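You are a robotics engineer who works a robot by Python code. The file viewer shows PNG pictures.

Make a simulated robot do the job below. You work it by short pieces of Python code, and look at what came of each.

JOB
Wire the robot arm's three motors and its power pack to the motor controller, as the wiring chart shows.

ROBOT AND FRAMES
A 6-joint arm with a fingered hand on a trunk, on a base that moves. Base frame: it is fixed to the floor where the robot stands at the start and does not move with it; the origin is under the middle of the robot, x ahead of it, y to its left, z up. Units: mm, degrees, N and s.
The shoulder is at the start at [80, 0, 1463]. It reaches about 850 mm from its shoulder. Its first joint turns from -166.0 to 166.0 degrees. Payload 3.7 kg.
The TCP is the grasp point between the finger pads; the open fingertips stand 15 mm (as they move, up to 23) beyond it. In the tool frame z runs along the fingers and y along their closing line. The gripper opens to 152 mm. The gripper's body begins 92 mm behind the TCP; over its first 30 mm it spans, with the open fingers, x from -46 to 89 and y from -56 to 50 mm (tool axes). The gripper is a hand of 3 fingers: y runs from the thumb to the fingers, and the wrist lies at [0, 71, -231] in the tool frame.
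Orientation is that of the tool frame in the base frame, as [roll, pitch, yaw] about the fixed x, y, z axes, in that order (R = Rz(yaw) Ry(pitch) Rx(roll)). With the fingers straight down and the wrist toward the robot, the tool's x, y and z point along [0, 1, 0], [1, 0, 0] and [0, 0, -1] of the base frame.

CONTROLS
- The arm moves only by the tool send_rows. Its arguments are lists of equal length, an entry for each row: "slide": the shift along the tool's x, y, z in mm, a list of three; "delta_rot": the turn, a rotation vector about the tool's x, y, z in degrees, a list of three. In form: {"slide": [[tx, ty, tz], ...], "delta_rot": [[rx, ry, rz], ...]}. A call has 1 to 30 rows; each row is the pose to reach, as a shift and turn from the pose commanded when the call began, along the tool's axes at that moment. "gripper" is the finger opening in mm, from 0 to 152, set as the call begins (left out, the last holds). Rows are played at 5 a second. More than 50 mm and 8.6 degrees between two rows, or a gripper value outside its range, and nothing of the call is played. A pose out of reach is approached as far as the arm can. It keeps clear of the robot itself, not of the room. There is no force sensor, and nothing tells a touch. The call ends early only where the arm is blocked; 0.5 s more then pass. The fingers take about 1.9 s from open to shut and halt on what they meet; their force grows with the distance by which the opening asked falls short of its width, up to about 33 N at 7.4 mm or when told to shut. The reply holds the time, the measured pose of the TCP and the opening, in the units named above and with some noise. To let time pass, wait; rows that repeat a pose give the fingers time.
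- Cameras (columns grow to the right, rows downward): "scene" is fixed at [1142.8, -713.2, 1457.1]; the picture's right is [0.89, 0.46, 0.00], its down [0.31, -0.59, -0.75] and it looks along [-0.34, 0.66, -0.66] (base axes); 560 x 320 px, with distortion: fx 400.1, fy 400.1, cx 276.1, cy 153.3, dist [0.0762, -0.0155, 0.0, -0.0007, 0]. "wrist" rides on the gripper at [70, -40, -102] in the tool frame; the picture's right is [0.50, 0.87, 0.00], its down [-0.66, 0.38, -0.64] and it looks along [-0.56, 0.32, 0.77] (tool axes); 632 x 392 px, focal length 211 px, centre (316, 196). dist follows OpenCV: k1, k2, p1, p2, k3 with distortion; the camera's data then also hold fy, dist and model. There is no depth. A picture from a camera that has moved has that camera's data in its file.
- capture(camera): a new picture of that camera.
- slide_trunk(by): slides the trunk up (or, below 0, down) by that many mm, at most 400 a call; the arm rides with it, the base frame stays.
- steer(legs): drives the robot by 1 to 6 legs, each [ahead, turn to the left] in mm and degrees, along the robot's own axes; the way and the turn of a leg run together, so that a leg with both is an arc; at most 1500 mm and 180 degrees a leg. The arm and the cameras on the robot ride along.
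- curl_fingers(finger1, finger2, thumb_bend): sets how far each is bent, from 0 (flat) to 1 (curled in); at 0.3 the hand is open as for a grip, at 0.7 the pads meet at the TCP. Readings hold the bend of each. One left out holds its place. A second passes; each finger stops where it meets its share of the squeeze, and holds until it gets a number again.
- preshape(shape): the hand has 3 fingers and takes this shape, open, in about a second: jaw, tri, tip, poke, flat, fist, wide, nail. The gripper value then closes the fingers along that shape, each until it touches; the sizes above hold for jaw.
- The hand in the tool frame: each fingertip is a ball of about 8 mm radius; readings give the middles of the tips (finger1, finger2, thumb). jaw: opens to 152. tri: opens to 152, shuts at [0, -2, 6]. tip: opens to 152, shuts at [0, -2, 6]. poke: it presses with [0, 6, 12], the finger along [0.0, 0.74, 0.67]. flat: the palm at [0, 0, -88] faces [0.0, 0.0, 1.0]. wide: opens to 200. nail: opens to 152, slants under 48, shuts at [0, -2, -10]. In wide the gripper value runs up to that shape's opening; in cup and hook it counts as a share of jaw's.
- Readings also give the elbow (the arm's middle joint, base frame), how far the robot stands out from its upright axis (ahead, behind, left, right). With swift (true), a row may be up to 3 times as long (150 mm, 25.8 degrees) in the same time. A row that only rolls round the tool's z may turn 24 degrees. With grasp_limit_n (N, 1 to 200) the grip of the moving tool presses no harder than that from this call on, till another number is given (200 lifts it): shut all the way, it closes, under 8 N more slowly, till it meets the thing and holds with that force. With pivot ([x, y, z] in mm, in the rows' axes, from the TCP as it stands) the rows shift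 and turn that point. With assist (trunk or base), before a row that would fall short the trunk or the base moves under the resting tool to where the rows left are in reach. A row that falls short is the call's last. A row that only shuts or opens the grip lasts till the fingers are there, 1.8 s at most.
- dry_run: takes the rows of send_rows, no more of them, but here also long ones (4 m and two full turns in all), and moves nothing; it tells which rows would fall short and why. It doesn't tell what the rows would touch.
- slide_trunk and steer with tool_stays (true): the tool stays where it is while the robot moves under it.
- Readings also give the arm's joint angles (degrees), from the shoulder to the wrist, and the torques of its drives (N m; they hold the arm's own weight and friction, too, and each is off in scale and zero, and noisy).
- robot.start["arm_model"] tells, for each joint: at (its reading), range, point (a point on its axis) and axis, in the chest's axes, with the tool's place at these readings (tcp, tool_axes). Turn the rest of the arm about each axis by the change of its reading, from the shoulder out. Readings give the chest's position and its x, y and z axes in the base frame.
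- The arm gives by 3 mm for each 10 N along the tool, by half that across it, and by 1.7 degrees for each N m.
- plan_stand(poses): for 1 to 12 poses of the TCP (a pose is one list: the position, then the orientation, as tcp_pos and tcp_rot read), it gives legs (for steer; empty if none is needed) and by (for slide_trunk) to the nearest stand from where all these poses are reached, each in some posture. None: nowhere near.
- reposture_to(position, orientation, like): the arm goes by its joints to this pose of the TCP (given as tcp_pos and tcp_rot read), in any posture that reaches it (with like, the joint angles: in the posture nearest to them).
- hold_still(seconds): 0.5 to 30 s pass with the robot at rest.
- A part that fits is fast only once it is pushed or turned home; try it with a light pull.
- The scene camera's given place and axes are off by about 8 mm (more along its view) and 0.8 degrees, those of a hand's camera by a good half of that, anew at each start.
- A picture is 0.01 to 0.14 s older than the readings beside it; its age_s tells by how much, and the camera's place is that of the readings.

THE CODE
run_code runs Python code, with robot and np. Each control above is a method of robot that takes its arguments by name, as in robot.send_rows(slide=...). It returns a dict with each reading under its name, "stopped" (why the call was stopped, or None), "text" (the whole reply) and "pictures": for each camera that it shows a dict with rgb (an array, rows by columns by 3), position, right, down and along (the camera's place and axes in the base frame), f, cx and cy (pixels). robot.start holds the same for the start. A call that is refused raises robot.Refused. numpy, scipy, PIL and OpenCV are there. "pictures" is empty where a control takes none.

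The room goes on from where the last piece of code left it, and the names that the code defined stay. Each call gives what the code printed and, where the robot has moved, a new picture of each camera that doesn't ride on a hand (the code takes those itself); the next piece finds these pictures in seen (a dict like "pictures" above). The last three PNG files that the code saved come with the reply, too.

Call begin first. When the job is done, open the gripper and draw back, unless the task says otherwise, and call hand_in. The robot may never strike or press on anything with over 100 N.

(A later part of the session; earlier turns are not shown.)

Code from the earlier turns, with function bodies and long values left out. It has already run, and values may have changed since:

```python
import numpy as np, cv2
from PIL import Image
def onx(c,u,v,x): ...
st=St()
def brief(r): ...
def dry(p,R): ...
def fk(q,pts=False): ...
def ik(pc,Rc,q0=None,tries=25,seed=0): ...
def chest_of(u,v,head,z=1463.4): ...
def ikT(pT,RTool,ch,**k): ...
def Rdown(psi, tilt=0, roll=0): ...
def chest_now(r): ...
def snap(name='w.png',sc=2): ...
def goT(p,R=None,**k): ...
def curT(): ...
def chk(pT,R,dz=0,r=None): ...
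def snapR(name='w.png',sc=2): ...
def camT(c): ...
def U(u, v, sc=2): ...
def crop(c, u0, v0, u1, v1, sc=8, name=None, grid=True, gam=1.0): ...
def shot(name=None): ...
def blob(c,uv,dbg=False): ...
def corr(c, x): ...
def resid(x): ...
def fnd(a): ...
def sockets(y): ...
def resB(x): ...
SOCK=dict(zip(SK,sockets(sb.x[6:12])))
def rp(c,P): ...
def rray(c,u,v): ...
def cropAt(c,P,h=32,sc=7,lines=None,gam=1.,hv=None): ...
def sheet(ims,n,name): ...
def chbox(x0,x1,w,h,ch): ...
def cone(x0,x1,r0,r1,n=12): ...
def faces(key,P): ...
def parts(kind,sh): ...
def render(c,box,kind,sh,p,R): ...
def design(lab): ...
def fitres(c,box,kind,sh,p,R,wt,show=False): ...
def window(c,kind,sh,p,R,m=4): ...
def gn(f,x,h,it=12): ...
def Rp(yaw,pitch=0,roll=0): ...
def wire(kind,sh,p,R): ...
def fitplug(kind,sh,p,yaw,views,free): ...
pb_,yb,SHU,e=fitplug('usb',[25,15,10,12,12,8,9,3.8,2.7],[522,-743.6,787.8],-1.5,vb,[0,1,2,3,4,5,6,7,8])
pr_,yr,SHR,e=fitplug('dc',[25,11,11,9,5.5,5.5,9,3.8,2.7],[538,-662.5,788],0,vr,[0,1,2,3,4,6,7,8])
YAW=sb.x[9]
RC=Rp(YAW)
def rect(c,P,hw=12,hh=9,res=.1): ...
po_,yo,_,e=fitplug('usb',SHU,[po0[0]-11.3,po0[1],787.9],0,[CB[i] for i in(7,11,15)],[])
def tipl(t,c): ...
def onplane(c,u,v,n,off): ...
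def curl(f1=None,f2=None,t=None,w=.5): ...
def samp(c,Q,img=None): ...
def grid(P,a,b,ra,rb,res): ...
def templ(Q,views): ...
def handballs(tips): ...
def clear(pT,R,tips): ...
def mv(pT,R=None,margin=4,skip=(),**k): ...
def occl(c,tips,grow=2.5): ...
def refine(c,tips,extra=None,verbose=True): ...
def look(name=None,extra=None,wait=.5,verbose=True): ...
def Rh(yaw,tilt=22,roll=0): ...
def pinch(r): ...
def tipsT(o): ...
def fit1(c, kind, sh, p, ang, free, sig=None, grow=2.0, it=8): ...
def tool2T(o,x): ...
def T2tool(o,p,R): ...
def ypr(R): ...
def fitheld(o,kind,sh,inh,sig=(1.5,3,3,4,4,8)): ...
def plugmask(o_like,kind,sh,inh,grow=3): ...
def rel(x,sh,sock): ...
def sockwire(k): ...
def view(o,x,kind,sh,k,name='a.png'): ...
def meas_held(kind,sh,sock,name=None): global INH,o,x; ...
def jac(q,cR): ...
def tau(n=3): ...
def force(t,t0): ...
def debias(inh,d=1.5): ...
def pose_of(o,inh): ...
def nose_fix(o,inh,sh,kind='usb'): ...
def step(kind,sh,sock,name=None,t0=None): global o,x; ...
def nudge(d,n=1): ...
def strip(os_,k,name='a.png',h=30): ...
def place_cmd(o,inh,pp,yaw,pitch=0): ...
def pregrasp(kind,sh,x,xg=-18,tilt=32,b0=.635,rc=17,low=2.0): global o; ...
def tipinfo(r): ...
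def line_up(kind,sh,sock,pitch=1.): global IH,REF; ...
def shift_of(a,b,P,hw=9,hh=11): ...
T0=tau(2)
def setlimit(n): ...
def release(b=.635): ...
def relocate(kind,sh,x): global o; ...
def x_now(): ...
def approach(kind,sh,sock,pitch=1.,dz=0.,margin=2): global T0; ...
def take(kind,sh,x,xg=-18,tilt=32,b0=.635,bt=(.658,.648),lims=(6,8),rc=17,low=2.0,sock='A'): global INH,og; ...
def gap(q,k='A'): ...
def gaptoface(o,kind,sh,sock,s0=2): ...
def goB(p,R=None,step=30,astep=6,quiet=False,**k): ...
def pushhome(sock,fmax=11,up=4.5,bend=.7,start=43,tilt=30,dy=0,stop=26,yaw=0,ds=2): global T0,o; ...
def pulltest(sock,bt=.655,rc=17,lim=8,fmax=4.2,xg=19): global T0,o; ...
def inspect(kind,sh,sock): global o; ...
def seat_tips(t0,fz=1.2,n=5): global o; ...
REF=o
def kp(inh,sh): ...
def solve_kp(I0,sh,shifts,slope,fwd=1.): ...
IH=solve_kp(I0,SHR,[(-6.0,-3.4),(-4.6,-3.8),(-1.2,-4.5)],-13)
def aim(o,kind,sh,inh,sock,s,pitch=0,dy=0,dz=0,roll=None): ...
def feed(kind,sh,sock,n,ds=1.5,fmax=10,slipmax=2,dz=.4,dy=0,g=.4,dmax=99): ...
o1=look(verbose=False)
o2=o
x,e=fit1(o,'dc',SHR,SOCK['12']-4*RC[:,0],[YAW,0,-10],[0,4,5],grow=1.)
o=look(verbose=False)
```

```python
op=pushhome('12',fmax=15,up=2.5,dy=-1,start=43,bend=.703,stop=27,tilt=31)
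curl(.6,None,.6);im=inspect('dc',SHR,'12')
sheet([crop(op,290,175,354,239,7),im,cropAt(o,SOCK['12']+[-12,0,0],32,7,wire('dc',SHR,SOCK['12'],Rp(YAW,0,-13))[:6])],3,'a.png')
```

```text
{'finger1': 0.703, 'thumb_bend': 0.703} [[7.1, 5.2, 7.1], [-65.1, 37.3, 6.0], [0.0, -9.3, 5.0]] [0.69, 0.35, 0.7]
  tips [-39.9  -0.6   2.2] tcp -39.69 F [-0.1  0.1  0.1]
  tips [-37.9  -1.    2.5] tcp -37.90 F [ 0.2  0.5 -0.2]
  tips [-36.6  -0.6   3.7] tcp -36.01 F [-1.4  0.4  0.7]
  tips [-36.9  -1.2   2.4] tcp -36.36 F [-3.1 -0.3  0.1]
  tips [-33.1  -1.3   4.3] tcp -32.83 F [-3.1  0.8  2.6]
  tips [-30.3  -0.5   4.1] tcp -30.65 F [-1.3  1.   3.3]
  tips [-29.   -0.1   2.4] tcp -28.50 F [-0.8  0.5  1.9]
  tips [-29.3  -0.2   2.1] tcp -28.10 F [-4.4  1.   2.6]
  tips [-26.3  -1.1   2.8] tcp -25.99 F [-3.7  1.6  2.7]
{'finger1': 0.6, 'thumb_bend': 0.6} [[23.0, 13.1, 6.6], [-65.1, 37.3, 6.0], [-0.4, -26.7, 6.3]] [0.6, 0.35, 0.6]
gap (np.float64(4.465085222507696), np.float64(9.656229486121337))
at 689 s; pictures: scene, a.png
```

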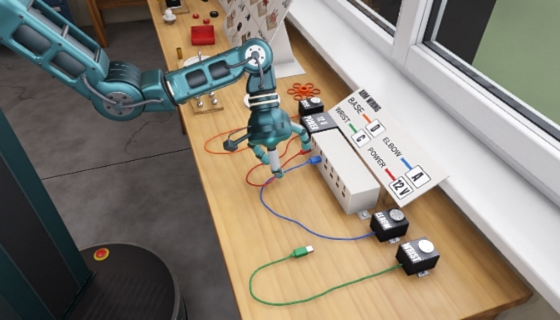

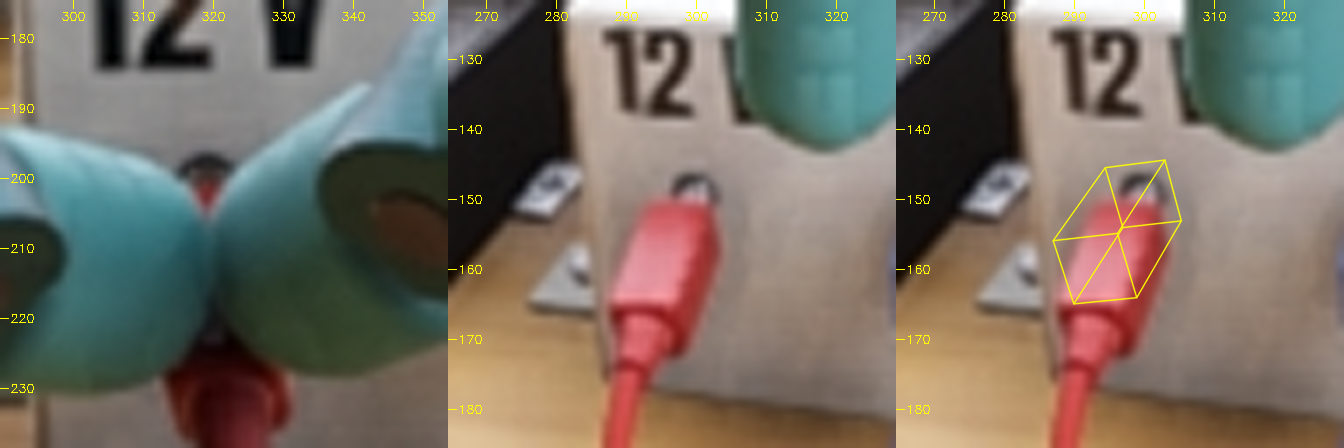

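```python
VS=[o]
for p,a,t in(([520,-625,862],-18,28),([535,-660,860],0,30)):
    mv(p,Rh(a,t),quiet=True,step=15);o=look(verbose=False);VS.append(o)
def fitmulti(VS,kind,sh,x0,rounds=3):
    x=np.array(x0,float)
    for rnd in range(rounds):
        Ws=[]
        for c in VS:
            b,w_=window(c,kind,sh,x[:3],Rp(*x[3:]),4);Ws.append((b,w_*(1-occl(c,c['tips'],1)[::-1,::-1][b[1]:b[3],b[0]:b[2]].ravel())))
        f=lambda y:np.concatenate([(lambda e:e/np.sqrt(1+np.abs(e)/20))(fitres(c,b,kind,sh,y[:3],Rp(*y[3:]),w_)) for c,(b,w_) in zip(VS,Ws)])
        x,e=gn(f,x,np.array([.25,.25,.25,.7,.7,1.]),8)
    return x,e
x,e=fitmulti(VS,'dc',SHR,np.r_[SOCK['12']+[-6,0,-2],YAW+2,13,-3]);print(RC.T@(x[:3]-SOCK['12']),x[3:],e)
sheet([cropAt(q,x[:3]+[-10,0,-2],24,11,wire('dc',SHR,x[:3],Rp(*x[3:]))) for q in VS],3,'a.png')
```

```text
[-7.38 -0.37 -0.93] [  2.04  12.95 -10.07] 7.242381290131658
at 693 s; pictures: scene, a.png
```

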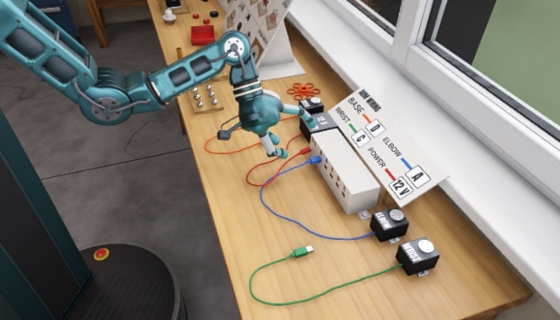

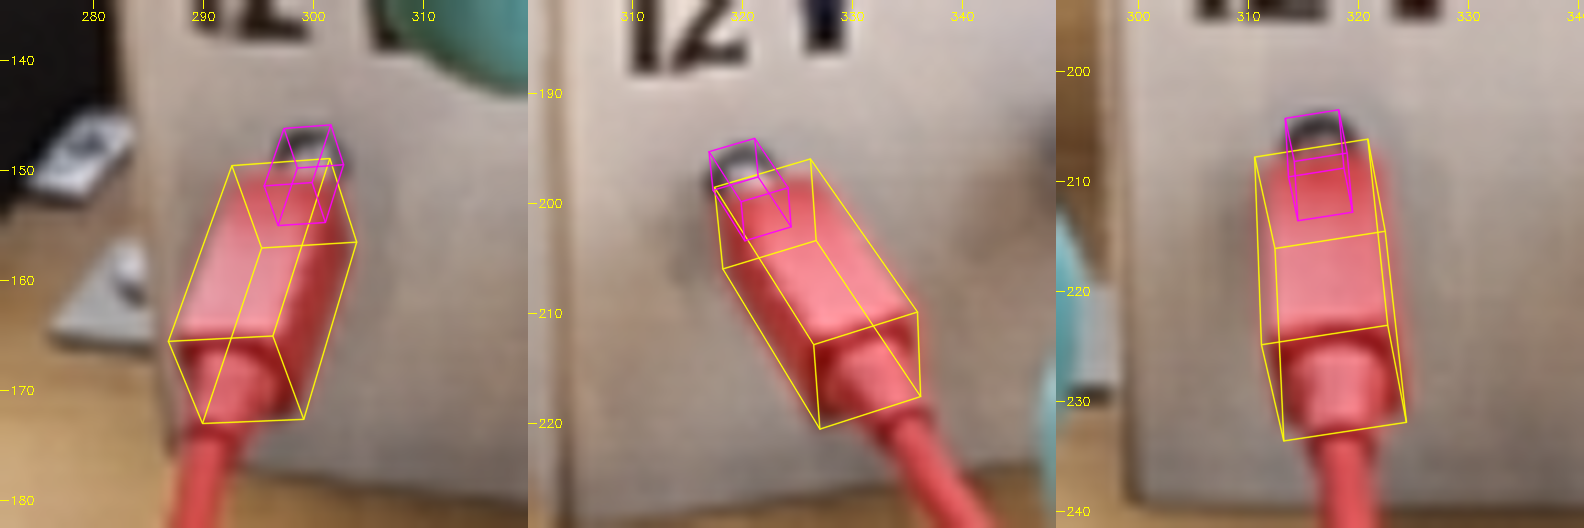

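```python
xp=x.copy();Rpl=Rp(*xp[3:]);Rg=Rpl@Rdown(150,30);G=xp[:3]+Rpl@[-17,-1.3,1.]
curl(.63,None,.635)
off=o['p']-o['cmd'][0];mv(G+[-10,0,24]-Rg@pinch(14.5)-off,Rg,quiet=True,step=8,astep=4);o=look(verbose=False)
for h in (10,0,0):
    cur=o['p']+o['R']@pinch(14.5);pc,Rc=curT();mv(pc+G+[0,0,h]-cur,quiet=True,step=4);o=look(verbose=False)
    print((tipsT(o)[[0,2]]-xp[:3])@Rpl)
o1=o;curl(.65,None,.655);o=look(verbose=False)
sheet([cropAt(q,xp[:3]+Rpl@[-12,0,0],36,8,wire('dc',SHR,xp[:3],Rpl),hv=30) for q in(o1,o)],2,'a.png')
```

```text
{'finger1': 0.63, 'thumb_bend': 0.635} [[18.9, 10.9, 6.6], [-65.1, 37.3, 6.0], [-0.7, -20.4, 5.8]] [0.63, 0.35, 0.63]
[[-17.18  15.31   8.45]
 [-16.49 -21.6    9.85]]
[[-19.73  17.28  -1.98]
 [-19.03 -19.62  -0.59]]
[[-20.41  18.03  -1.22]
 [-19.72 -18.87   0.17]]
{'finger1': 0.65, 'thumb_bend': 0.655} [[15.1, 9.2, 5.6], [-65.1, 37.3, 6.0], [-0.3, -18.5, 6.0]] [0.65, 0.35, 0.65]
at 703 s; pictures: scene, a.png
```

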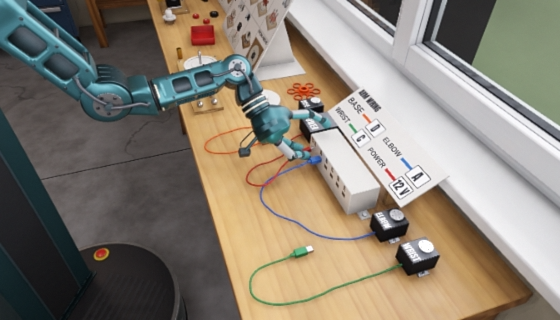

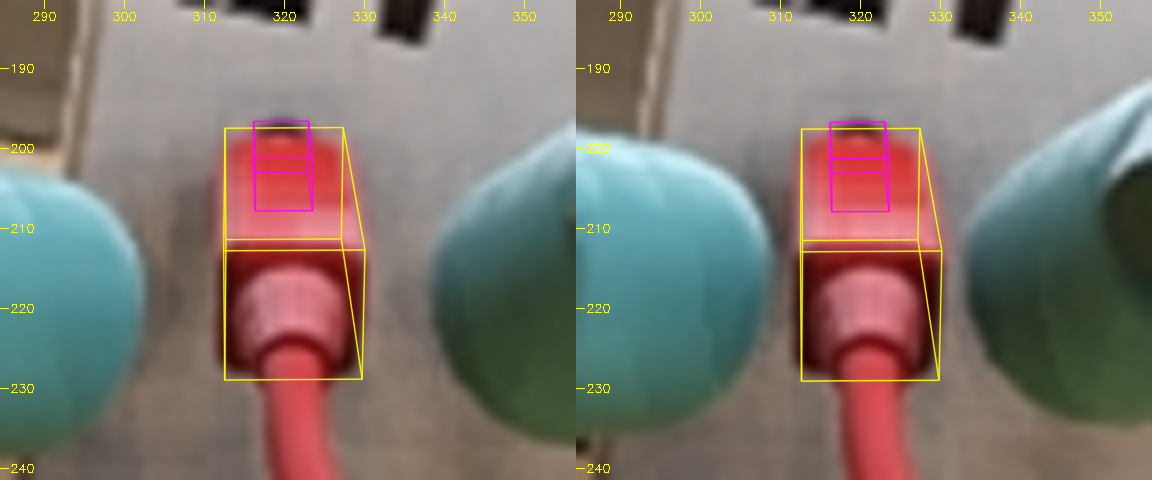

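```python
nudge([0,0,-.5]);T0=tau(2);curl(.666,None,.667);o1=look(verbose=False)
setlimit(6);r=curl(.8,None,.8,w=1);print(tipinfo(r),force(tau(2),T0))
setlimit(8);r=curl(.8,None,.8,w=1);print(tipinfo(r),force(tau(2),T0));o=look(verbose=False);o2=o
print((tipsT(o)[[0,2]]-xp[:3])@Rpl)
sheet([cropAt(q,xp[:3]+Rpl@[-12,0,0],30,9,wire('dc',SHR,xp[:3],Rpl)[:0],hv=26) for q in(o1,o2)],2,'a.png')
```

```text
{'finger1': 0.666, 'thumb_bend': 0.667} [[14.1, 7.8, 5.9], [-65.1, 37.3, 6.0], [-0.2, -16.7, 6.2]] [0.66, 0.35, 0.66]
{'finger1': 0.8, 'thumb_bend': 0.8} [[13.5, 7.7, 6.0], [-65.1, 37.3, 6.0], [-0.1, -10.3, 4.8]] [0.66, 0.35, 0.66]
('f1 r,z', array([15.5,  6. ]), 'th', array([10.3,  4.8]), 'D', np.float64(22.6)) [-1.01 -0.16  0.46]
{'finger1': 0.8, 'thumb_bend': 0.8} [[13.5, 7.7, 6.0], [-65.1, 37.3, 6.0], [-0.1, -11.3, 5.5]] [0.66, 0.35, 0.67]
('f1 r,z', array([15.5,  6. ]), 'th', array([11.3,  5.5]), 'D', np.float64(23.4)) [-1.3  -0.78  0.13]
[[-18.32  12.31   1.05]
 [-16.66 -10.95   2.65]]
at 713 s; pictures: scene, a.png
```

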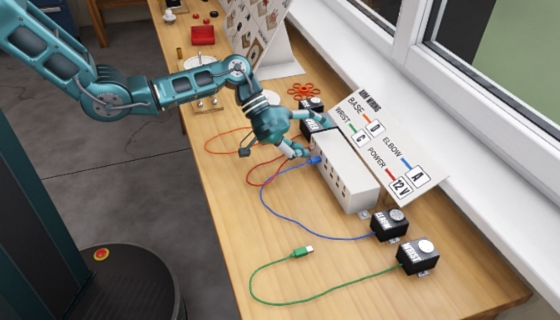

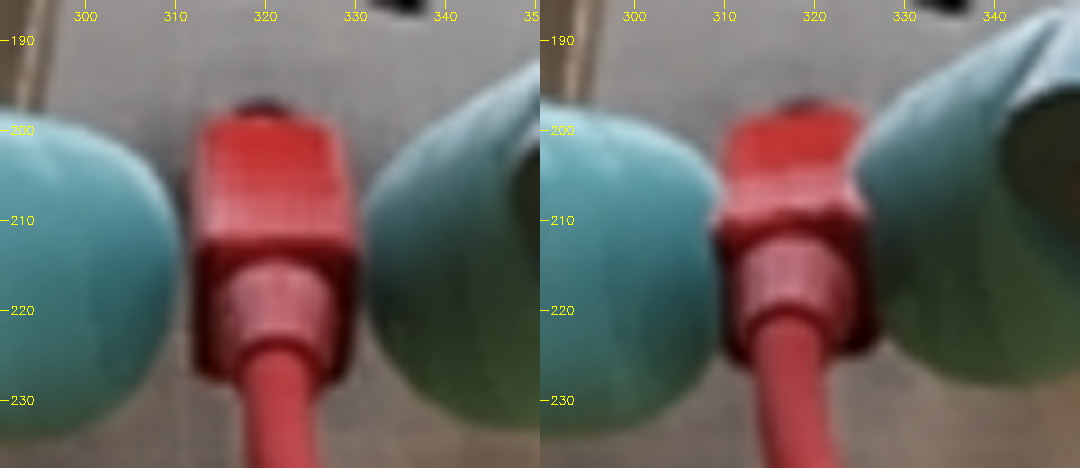

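```python
I1=T2tool(o1,xp[:3]+Rpl@[-.8,.2,0],Rpl)
IH=solve_kp(I1,SHR,[(-2.2,-1.2),(-3.4,-2.7),(-3.0,-3.0)],-5,fwd=1.);INH=IH;REF=o
x=pose_of(o,IH);ROLL=x[5];d=rel(x,SHR,'12')
p,R=aim(o,'dc',SHR,IH,'12',-d[0],pitch=0,dz=0);print(clear(p,R,st.last['fingertips'])['ctl']);mv(p,R,step=2,astep=2.5,quiet=True,margin=2)
o2=o;t=T0;d=step('dc',SHR,'12',t0=None);T0=o['tau'];print(shift_of(REF,o,IH[0]+IH[1]@[-25,0,1.5]));L=[o]
L+=feed('dc',SHR,'12',14,dz=0,dy=0,slipmax=1.6,dmax=11,fmax=13,g=.3);strip([L[0]]+L[-5:],'12',h=20)
```

```text
[ 1.37  1.21  0.35 -1.29 -1.76 -3.34] [-0.31 -0.19 -1.31 -0.83  1.61  1.05  2.07  0.52]
   tip vs socket (in, left, up) [1.51 1.07 1.18] ypr [  1.6   11.44 -13.04]
4.813766808649689
tip(in,left,up) [1.35 0.06 0.11] ypr [ -0.16   0.01 -13.19] seen-cmd [-0.99 -0.09  1.33] F None tips [ 13.8   7.9   6.   -0.5 -11.    4.1]
[0.  0.4]
  d [ 2.2  0.1 -0.8] F [-2.5  0.   0.3] shift [-0.2  1. ]
  d [ 3.1  0.  -1.1] F [-3.4  0.2 -0. ] shift [-0.4  1.4]
  d [ 4.   0.7 -0.5] F [-3.6 -0.  -0.1] shift [-0.6  1.2]
  d [ 7.6 -0.3  1.2] F [-2.2  0.2  0.2] shift [-1.2  1. ]
  d [ 8.  -0.4  0.7] F [-3.4 -0.1  0.5] shift [-1.4  1.8]
at 724 s; pictures: scene, a.png
```

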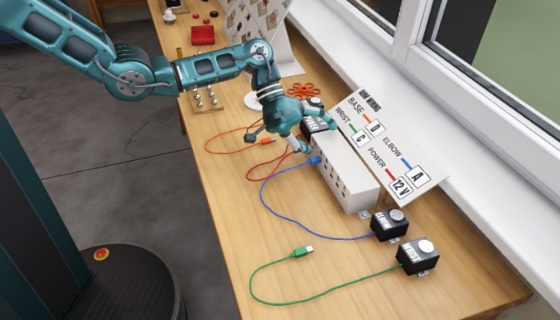

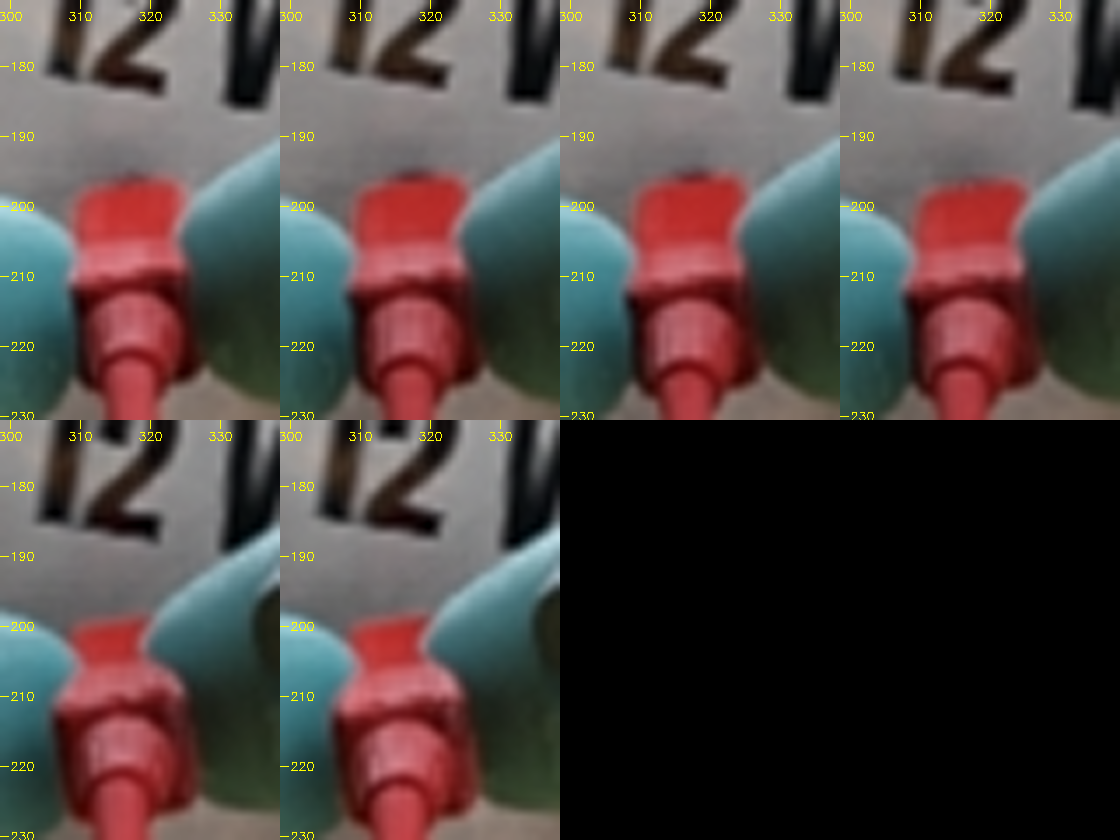

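```python
nudge([-2,0,0],2);release(.645);setlimit(200);o1=look(verbose=False);nudge([-22,0,14],5)
def survey(kind,sh,sock,x0):
    global o
    VS=[];v=SOCK[sock][1]
    for p,a,t in(([535,v-3,860],0,30),([520,v+32,862],-18,28),([505,v-45,852],12,16)):
        mv(p,Rh(a,t),quiet=True,step=15);o=look(verbose=False);VS.append(o)
    x,e=fitmulti(VS,kind,sh,x0);print('front',RC.T@(x[:3]-SOCK[sock]),'rear',RC.T@(x[:3]+Rp(*x[3:])@[-25,0,0]-SOCK[sock]),x[3:],round(e,1))
    sheet([cropAt(q,x[:3]+[-10,0,-1],24,9,wire(kind,sh,x[:3],Rp(*x[3:]))[:6]) for q in VS],3,'a.png')
    return x
xp=survey('dc',SHR,'12',np.r_[SOCK['12']+[-4,0,0],YAW,2,-15])
```

```text
{'thumb_bend': 0.645} [[12.5, 8.1, 5.8], [-65.1, 37.3, 6.0], [0.8, -17.7, 4.5]] [0.67, 0.35, 0.64]
{'finger1': 0.645} [[17.3, 9.7, 6.5], [-65.1, 37.3, 6.0], [0.1, -19.3, 5.8]] [0.64, 0.35, 0.64]
front [-6.09 -0.52 -0.32] rear [-31.07  -1.51  -0.36] [  1.04   0.09 -18.59] 6.5
at 735 s; pictures: scene, a.png
```

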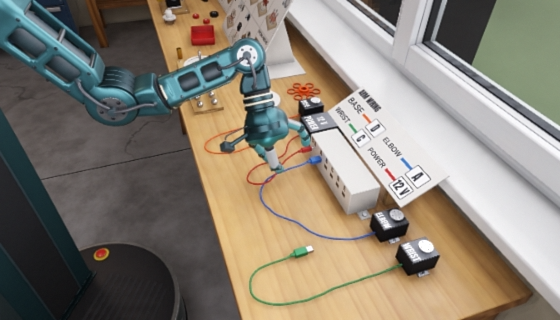

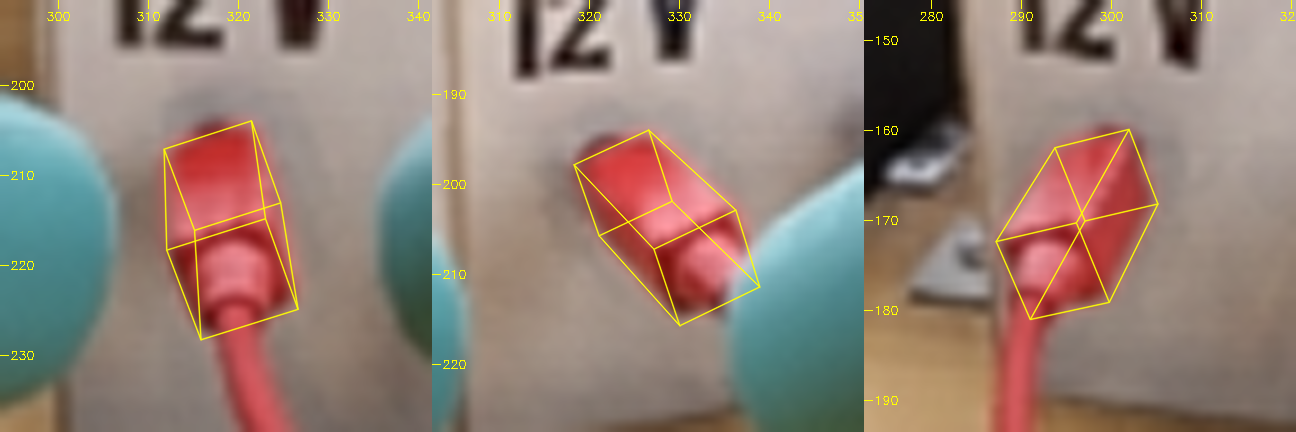

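```python
def astride(xp,L=25,back=9.,roll=0,tilt=31,b=.688):
    global o,T0
    Rpl=Rp(*xp[3:]);rear=xp[:3]+Rpl@[-L,0,0];Rg=Rp(YAW,0,roll)@Rdown(150,tilt);G=rear+RC@[-back,-1.3,1.]
    off=o['p']-o['cmd'][0];mv(G+[-4,0,22]-Rg@pinch(10)-off,Rg,quiet=True,step=10,astep=5);curl(.655,None,.66);o=look(verbose=False)
    for h in (8,0,0):
        cur=o['p']+o['R']@pinch(10);pc,Rc=curT();mv(pc+G+[0,0,h]-cur,quiet=True,step=4);o=look(verbose=False)
    o1=o;T0=tau(2);curl(b,None,b);o=look(verbose=False)
    print((tipsT(o)[[0,2]]-rear)@RC,force(tau(2),T0))
    return o1,o
o1,o2=astride(xp,roll=-12,b=.68)
sheet([crop(q,290,180,350,245,8) for q in(o1,o2)],2,'a.png')
```

```text
{'finger1': 0.655, 'thumb_bend': 0.66} [[16.2, 8.6, 6.5], [-65.1, 37.3, 6.0], [-0.2, -16.6, 6.6]] [0.65, 0.35, 0.66]
Traceback (most recent call last):
  File "code89", line 11, in <module>
    o1,o2=astride(xp,roll=-12,b=.68)
          ~~~~~~~^^^^^^^^^^^^^^^^^^^
  File "code89", line 7, in astride
    cur=o['p']+o['R']@pinch(10);pc,Rc=curT();mv(pc+G+[0,0,h]-cur,quiet=True,step=4);o=look(verbose=False)
                                             ~~^^^^^^^^^^^^^^^^^^^^^^^^^^^^^^^^^^^^
  File "code29", line 25, in mv
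    if bad: raise RuntimeError(f'too near {bad}')
            ^^^^^^^^^^^^^^^^^^^^^^^^^^^^^^^^^^^^^
RuntimeError: too near {'ctl': np.float64(2.8)}
at 741 s; pictures: scene
```

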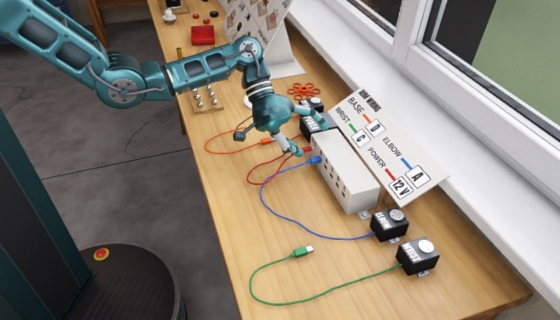

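```python
curl(None,.28);o=look(verbose=False)
o1,o2=astride(xp,roll=-12,b=.68)
sheet([crop(q,290,180,350,245,8) for q in(o1,o2)],2,'a.png')
```

```text
{'finger2': 0.28} [[16.2, 8.6, 6.5], [-74.5, 43.2, 5.2], [-0.2, -16.6, 6.6]] [0.65, 0.28, 0.66]
{'finger1': 0.655, 'thumb_bend': 0.66} [[16.2, 8.6, 6.5], [-74.5, 43.2, 5.2], [-0.2, -16.6, 6.6]] [0.65, 0.28, 0.66]
{'finger1': 0.68, 'thumb_bend': 0.68} [[11.7, 6.1, 5.9], [-74.5, 43.2, 5.2], [-0.3, -12.5, 5.5]] [0.68, 0.28, 0.68]
[[-10.87   9.12  -2.62]
 [-10.23 -12.32   2.87]] [-0.02 -0.06 -0.04]
at 753 s; pictures: scene, a.png
```

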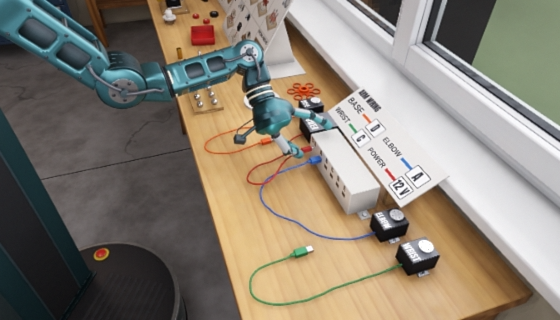

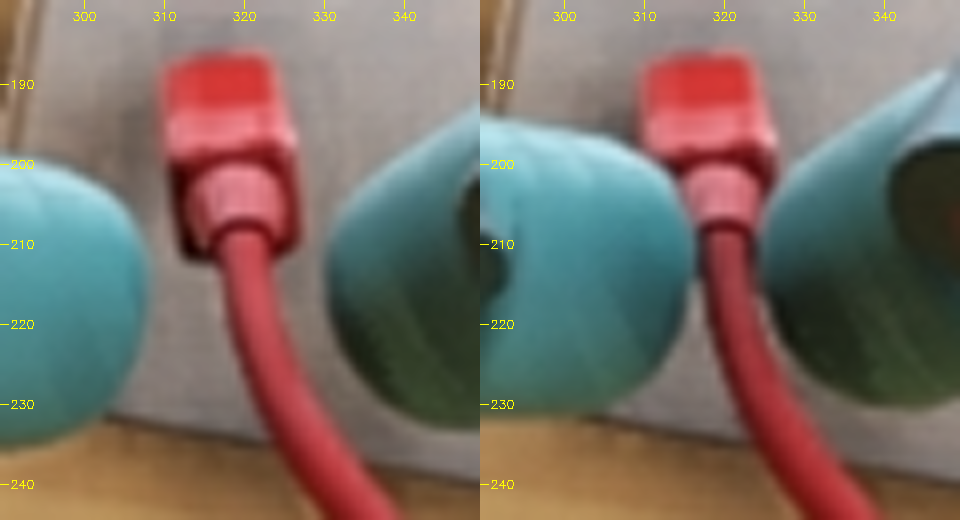

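```python
setlimit(6);r=curl(.692,None,.692,w=1);o=look(verbose=False);L=[o]
def shove(sock,n,fmax=14,ds=1.5,stop=27.5,Dmax=24):
    global o
    L=[]
    for i in range(n):
        nudge([ds,0,0]);F=force(tau(2),T0);o=look(verbose=False,wait=0);t=(tipsT(o)[[0,2]]-SOCK[sock])@RC;L.append(o);D=np.linalg.norm(t[0]-t[1])
        print('  mid',np.round(t.mean(0),1),'D %.1f'%D,'tcp %.1f'%(RC[:,0]@(o['p']-SOCK[sock])),'F',np.round(F,1))
        if F[0]<-fmax or t.mean(0)[0]>-stop or np.linalg.norm(F[1:])>1.5+.2*abs(F[0]) or D>Dmax:break
    return L
L+=shove('12',7);sheet([crop(q,295,180,345,235,7) for q in L[:1]+L[-4:]],5,'a.png')
```

```text
{'finger1': 0.692, 'thumb_bend': 0.692} [[9.9, 5.7, 6.5], [-74.5, 43.2, 5.2], [-0.1, -10.4, 5.7]] [0.68, 0.28, 0.69]
  mid [-40.7  -2.5   0.1] D 19.0 tcp -39.2 F [-2.4 -0.2 -0.4]
  mid [-39.5  -2.4   0. ] D 19.0 tcp -38.0 F [-3.3 -0.2 -0.1]
  mid [-37.8  -3.3   0.1] D 19.0 tcp -36.3 F [-3.   0.  -0.1]
  mid [-36.9  -2.9   0.4] D 19.0 tcp -35.4 F [-3.4  0.1 -0.1]
  mid [-35.4  -2.8  -0.1] D 18.2 tcp -34.3 F [-3.8  0.4  0.2]
  mid [-35.3  -2.8  -0.5] D 19.0 tcp -33.8 F [-5.8  0.5 -0.2]
  mid [-35.   -3.   -0.6] D 19.0 tcp -33.4 F [-7.1  0.7 -0.2]
at 767 s; pictures: scene, a.png
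```

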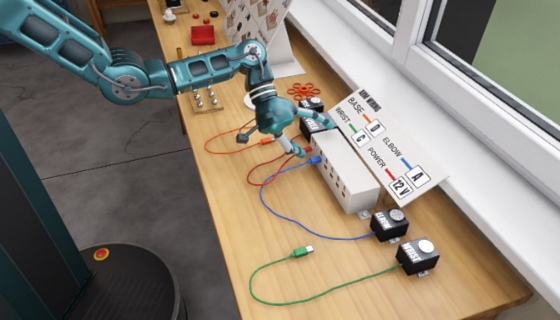

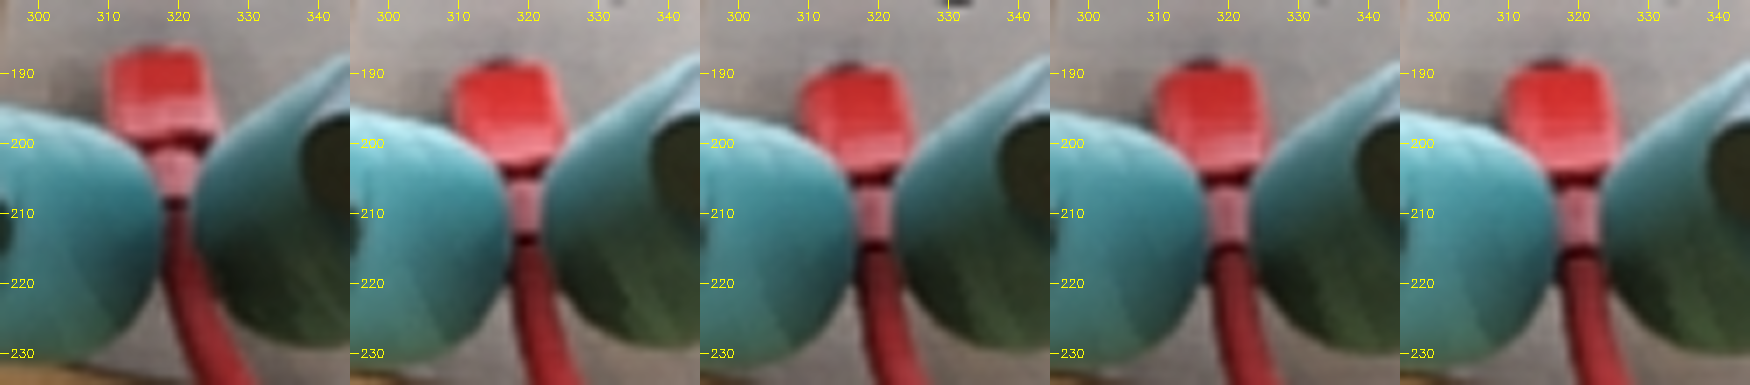

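```python
def shove(sock,n,fmax=14,ds=1.5,stop=27.5,Dmax=24,ty=-1.3,tz=1.,g=.5):
    global o
    L=[]
    for i in range(n):
        m=(tipsT(o)[[0,2]].mean(0)-SOCK[sock])@RC
        nudge([ds,-g*(m[1]-ty),-g*(m[2]-tz)]);F=force(tau(2),T0);o=look(verbose=False,wait=0);t=(tipsT(o)[[0,2]]-SOCK[sock])@RC;L.append(o);D=np.linalg.norm(t[0]-t[1])
        print('  mid',np.round(t.mean(0),1),'D %.1f'%D,'tcp %.1f'%(RC[:,0]@(o['p']-SOCK[sock])),'F',np.round(F,1))
        if F[0]<-fmax or t.mean(0)[0]>-stop or np.linalg.norm(F[1:])>1.5+.2*abs(F[0]) or D>Dmax:break
    return L
L=shove('12',2,ds=0,g=.7);L+=shove('12',6);sheet([crop(q,295,180,345,235,7) for q in L[1:2]+L[-4:]],5,'a.png')
```

```text
mid [-35.   -1.7   0.2] D 19.0 tcp -33.4 F [-6.4  0.2 -0.2]
  mid [-35.   -1.7   0.2] D 19.0 tcp -33.4 F [-6.2  0.1 -0.5]
  mid [-33.3  -0.6   2. ] D 19.6 tcp -32.2 F [-6.7 -0.3  0.1]
  mid [-33.5  -0.4   1.6] D 20.3 tcp -31.5 F [-8.5 -0.5 -0.2]
  mid [-32.6  -1.3   0.6] D 20.4 tcp -30.6 F [-10.3  -0.1   0.3]
  mid [-29.7  -1.    1.3] D 20.4 tcp -27.1 F [-7.4 -0.3 -0.1]
  mid [-28.8  -0.6   0.4] D 19.6 tcp -26.7 F [-9.3  0.1  0.3]
  mid [-27.6  -0.3   0.1] D 21.5 tcp -25.9 F [-10.    1.1   1. ]
at 779 s; pictures: scene, a.png
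```

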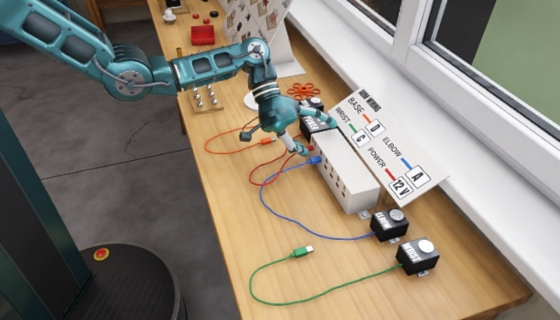

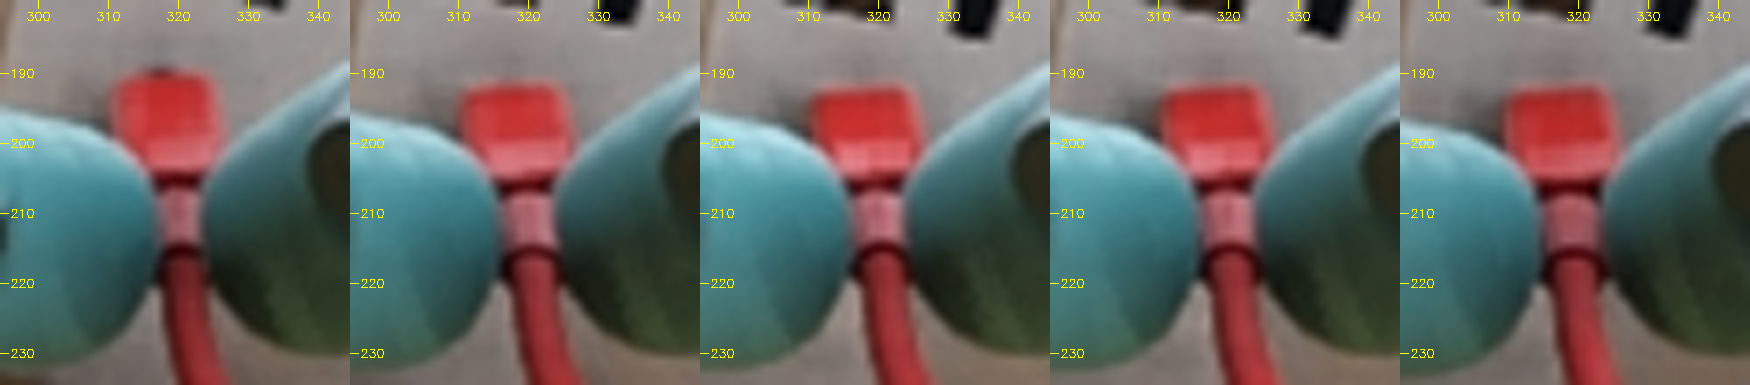

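```python
L=shove('12',2,fmax=12.5,stop=25.5,Dmax=23)
def unload(n=16):
    global o
    tot=0
    for i in range(n):
        F=force(tau(1),T0)
        if F[0]>-1.2:break
        nudge([-max(1,min(3,-F[0]*.5)),0,0])
    print('  unloaded',np.round(F,1))
unload();setlimit(200);release(.645);nudge([-8,0,18],5);o=look(verbose=False)
xp=survey('dc',SHR,'12',np.r_[SOCK['12']+[-1,0,0],YAW,0,-15])
```

```text
mid [-21.7  -1.9   0.5] D 24.7 tcp -19.8 F [-3.8  0.5 -1.1]
  unloaded [-0.8  1.1 -1.6]
{'thumb_bend': 0.645} [[13.7, 8.5, 8.7], [-74.5, 43.2, 5.2], [-0.6, -21.0, 7.6]] [0.65, 0.28, 0.64]
{'finger1': 0.645} [[16.6, 10.0, 6.1], [-74.5, 43.2, 5.2], [-0.2, -20.0, 5.4]] [0.64, 0.28, 0.63]
front [-1.18  0.11 -0.92] rear [-26.12  -1.17   0.19] [  1.71  -2.54 -19.23] 7.0
at 794 s; pictures: scene, a.png
```

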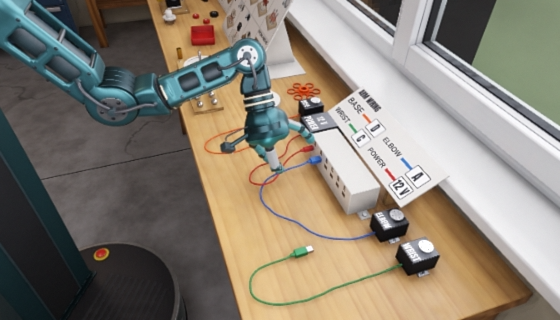

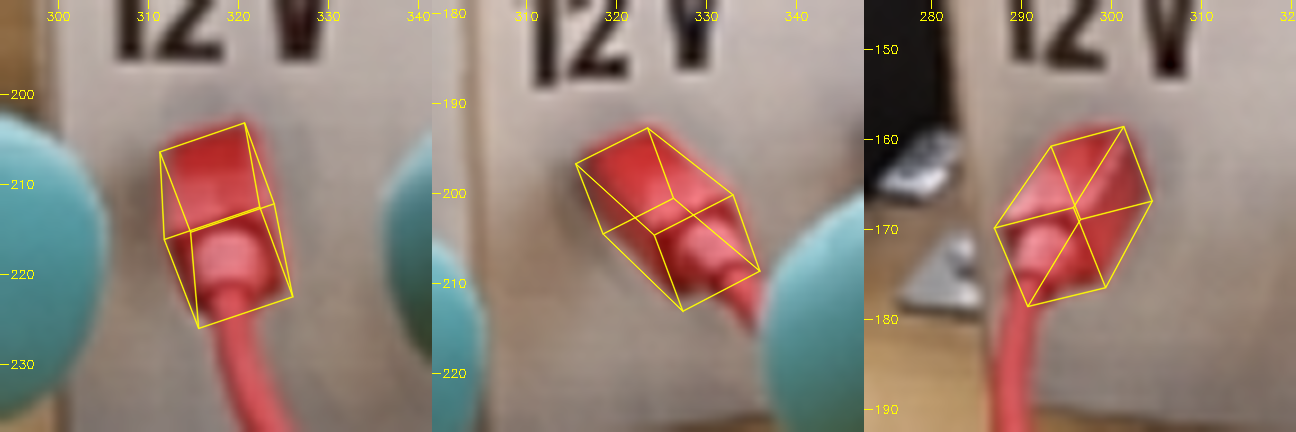

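```python
def pulltest(sock,bt=.655,rc=17,lim=8,fmax=3.5,xg=19,roll=0,tilt=31):
    global o,T0
    R=Rh(YAW,tilt,roll);off=o['p']-o['cmd'][0];setlimit(200)
    mv(SOCK[sock]+RC@[-xg-12,0,20]-R@pinch(rc)-off,R,quiet=True,step=12);curl(bt-.02,None,bt-.015);o=look(verbose=False)
    def mid(): return RC.T@(o['p']+o['R']@pinch(rc)-SOCK[sock])
    nudge(np.array([-xg,-1.3,.7])-mid(),5);o=look(verbose=False);nudge(np.array([-xg,-1.3,.7])-mid());T0=tau(2)
    curl(bt,None,bt-.003);setlimit(lim);r=curl(.8,None,.8,w=1);o=look(verbose=False);o1=o;print(tipinfo(r),force(tau(2),T0));tot=0
    for i in range(7):
        nudge([-1.2,0,0]);tot+=1.2;F=force(tau(2),T0);o=look(verbose=False,wait=0);print('  pull',np.round(mid(),1),np.round(F,1))
        if F[0]>fmax:break
    o2=o;nudge([tot-1,0,0],3);setlimit(200);release(bt-.02);nudge([-14,0,18],4);o=look(verbose=False)
    return o1,o2
o1,o2=pulltest('12',bt=.666,rc=14,roll=-15)
xp=survey('dc',SHR,'12',xp)
sheet([crop(o1,295,180,345,235,7),crop(o2,295,180,345,235,7)],2,'b.png')
```

```text
{'finger1': 0.646, 'thumb_bend': 0.651} [[16.6, 10.0, 6.1], [-74.5, 43.2, 5.2], [-0.3, -17.5, 6.1]] [0.64, 0.28, 0.64]
{'finger1': 0.666, 'thumb_bend': 0.663} [[14.0, 7.8, 6.4], [-74.5, 43.2, 5.2], [-1.0, -15.9, 6.0]] [0.66, 0.28, 0.65]
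{'finger1': 0.8, 'thumb_bend': 0.8} [[13.2, 7.3, 5.0], [-74.5, 43.2, 5.2], [-0.4, -11.4, 4.3]] [0.67, 0.28, 0.67]
('f1 r,z', array([15.1,  5. ]), 'th', array([11.4,  4.3]), 'D', np.float64(23.1)) [-0.75 -1.14 -0.7 ]
  pull [-18.8  -2.3   0.4] [ 1.2 -1.1 -0. ]
  pull [-19.2  -1.4   0.1] [ 2.7 -2.   0.1]
  pull [-19.5  -1.3  -0.1] [ 3.4 -1.8  0.3]
  pull [-20.   -1.5  -0.1] [ 5.3 -1.4 -0.2]
{'thumb_bend': 0.646} [[12.9, 7.4, 5.7], [-74.5, 43.2, 5.2], [0.0, -17.1, 3.9]] [0.67, 0.28, 0.64]
{'finger1': 0.646} [[17.1, 9.8, 6.4], [-74.5, 43.2, 5.2], [0.1, -18.8, 6.6]] [0.64, 0.28, 0.64]
front [-1.37  0.07 -1.11] rear [-26.35  -0.51  -0.24] [  0.11  -1.99 -17.13] 7.4
at 823 s; pictures: scene, a.png, b.png
```

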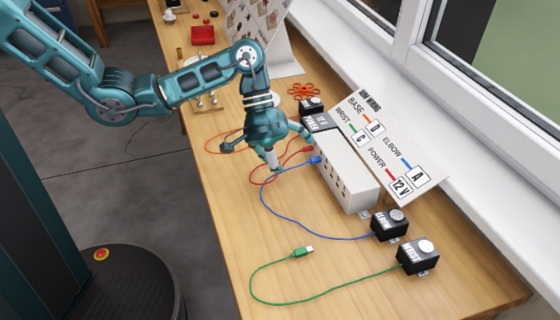

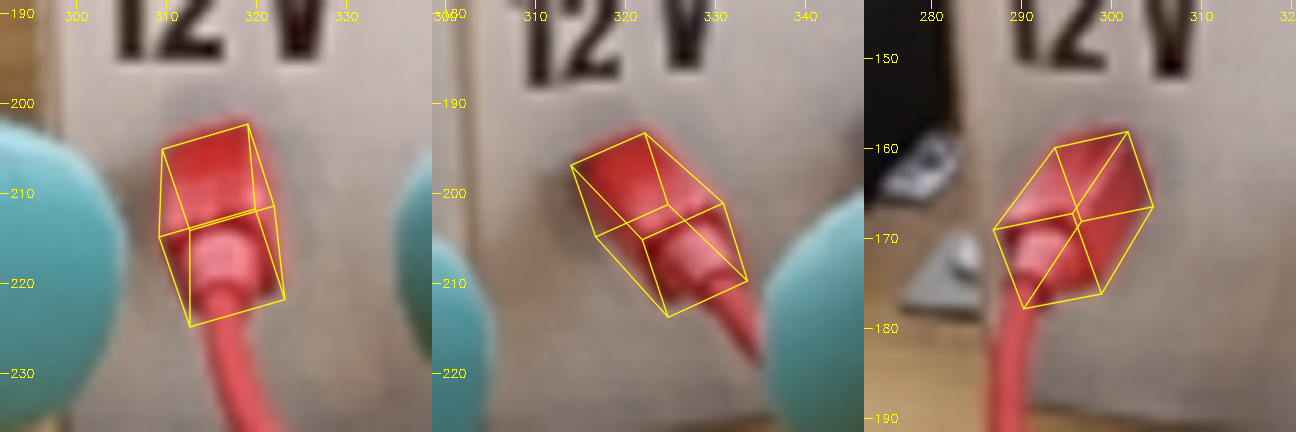

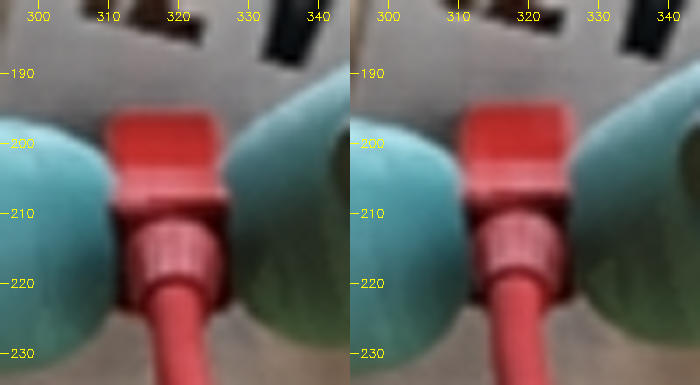

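```python
mv([495,-660,875],Rh(0,32),quiet=True,step=15);curl(.635,None,.64);curl(None,.32)
mv([505,-560,860],Rh(yo,32),quiet=True,step=20);o=look(verbose=False);off=o['p']-o['cmd'][0];Rg=Rh(yo,32)
mv(po_+[-20,0,30]-Rg@pinch(17)-off,Rg,quiet=True,step=12)
x=relocate('usb',SHU,np.r_[po_[:2],787.9,yo,0,0])
Image.fromarray(o['rgb'][::-1,::-1]).save('w.png')
def pregrasp(kind,sh,x,xg=-18,tilt=32,b0=.635,rc=17,low=2.0,dy=-1.3):
    global o
    pp=x[:3].copy();yaw=x[3];setlimit(200)
    for dz in (16,7):
        Rg=Rh(yaw,tilt);G=pp+Rp(yaw)@[xg,dy,0];G[2]=790.5;off=o['p']-o['cmd'][0]
        mv(G+[0,0,dz]-Rg@pinch(rc)-off,Rg,skip=('table',),quiet=True,step=8)
        if dz==16: curl(b0,None,b0+.005)
        o=look(verbose=False);x,e=fit1(o,kind,sh,pp,[yaw,0,0],[0,1,3]);pp=x[:3].copy();yaw=x[3];print('  plug',x,round(e,1))
    Rg=Rh(yaw,tilt);G=pp+Rp(yaw)@[xg,dy,0];G[2]=790.5;off=o['p']-o['cmd'][0];t0=tau(2)
    mv(G+[0,0,low]-Rg@pinch(rc)-off,Rg,skip=('table',),quiet=True,step=3);t=tau(2);o=look(verbose=False,wait=0);o['t0']=t0
    print('  F',force(t,t0),'tips',np.round((tipsT(o)[[0,2]]-pp)@Rp(yaw),1).ravel())
    return x
xg=pregrasp('usb',SHU,x,-18.5);og=o
sheet([cropAt(o,xg[:3]+[-10,0,0],50,6,wire('usb',SHU,xg[:3],Rp(*xg[3:])),hv=32)],1,'a.png')
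```

```text
{'finger1': 0.635, 'thumb_bend': 0.64} [[18.5, 11.4, 7.1], [-74.5, 43.2, 5.2], [0.1, -18.8, 6.6]] [0.63, 0.28, 0.64]
{'finger2': 0.32} [[18.5, 11.4, 7.1], [-69.5, 39.6, 5.8], [0.1, -18.8, 6.6]] [0.63, 0.32, 0.64]
  plug [ 538.62 -556.41  787.9     1.55    0.      0.  ] 7.2
{'finger1': 0.635, 'thumb_bend': 0.64} [[18.5, 11.4, 7.1], [-69.5, 39.6, 5.8], [0.1, -18.8, 6.6]] [0.63, 0.32, 0.64]
  plug [ 538.7  -556.49  787.9     1.64    0.      0.  ] 7.8
  plug [ 539.23 -556.21  787.9     2.01    0.      0.  ] 8.1
  F [ 0.22 -0.05 -0.01] tips [-19.6  17.6   2.9 -19.2 -17.7   3.9]
at 838 s; pictures: scene, w.png, a.png
```

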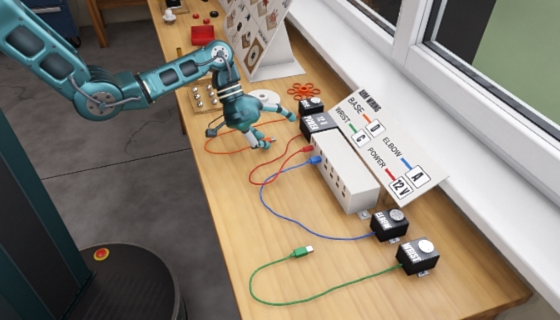

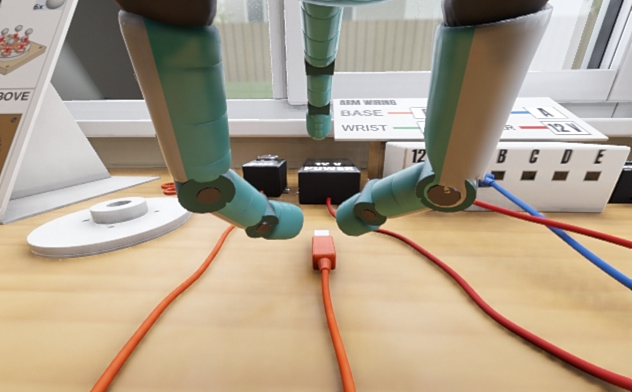

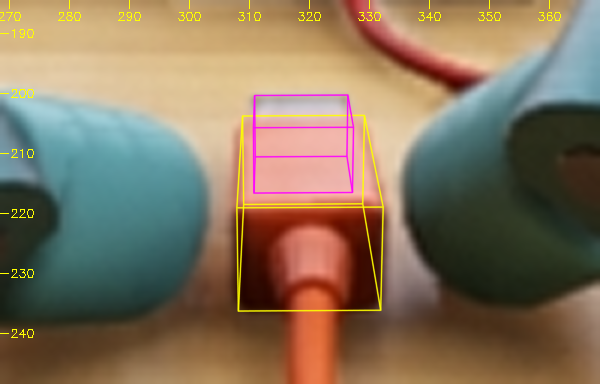

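```python
def grab(kind,sh,xg,sock):
    global o,INH
    t0=o['t0'];curl(.662,None,.642);seat_tips(t0,fz=.9,n=3);o1=o
    INH=T2tool(o,xg[:3],Rp(xg[3]))
    setlimit(8);r=curl(.8,None,.8,w=1.5);print(tipinfo(r))
    p,R=curT();mv(p+[0,0,10],skip=('table',),quiet=True,step=3);o2=look(verbose=False)
    r=curl(.8,None,.8,w=1.5);print(tipinfo(r));o=look(verbose=False)
    meas_held(kind,sh,sock)
    sheet([crop(q,290,182,352,244,7) for q in(o1,o2,o)],3,'a.png')
grab('usb',SHU,xg,'D')
```

```text
{'finger1': 0.662, 'thumb_bend': 0.642} [[13.3, 7.9, 7.0], [-69.5, 39.6, 5.8], [0.1, -18.8, 6.6]] [0.65, 0.32, 0.64]
  F [0.42 0.17 1.44] tips [-17.9  11.9   4.9 -20.  -18.    4.3]
{'finger1': 0.8, 'thumb_bend': 0.8} [[9.9, 5.6, 5.1], [-69.5, 39.6, 5.8], [-0.4, -19.3, 6.8]] [0.69, 0.32, 0.65]
('f1 r,z', array([11.4,  5.1]), 'th', array([19.3,  6.8]), 'D', np.float64(27.0))
{'finger1': 0.8, 'thumb_bend': 0.8} [[9.9, 5.6, 5.1], [-69.5, 39.6, 5.8], [0.0, -19.2, 7.5]] [0.69, 0.32, 0.66]
('f1 r,z', array([11.4,  5.1]), 'th', array([19.2,  7.5]), 'D', np.float64(26.8))
   refine [-0.23 -0.25 -0.25 -0.    0.11  0.03] [15678, 13920] 0.051
   seen TCP [ 524.54 -557.34  812.13] -cmd [-1.15  1.16  0.3 ] rot [-0.09 -0.09 -0.17] tau [ 0.27 10.28  0.48  4.46 -0.5   0.21 -0.04]
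   plug [ 537.58 -558.44  799.58   -0.4    -0.36    9.84] 7.56 pinch in plug [-16.1   -1.99   3.43]
   tip vs socket (in, left, up) [-65.18 230.62 -22.8 ] ypr [ 0.83 -0.36  9.84]
at 852 s; pictures: scene, a.png
```

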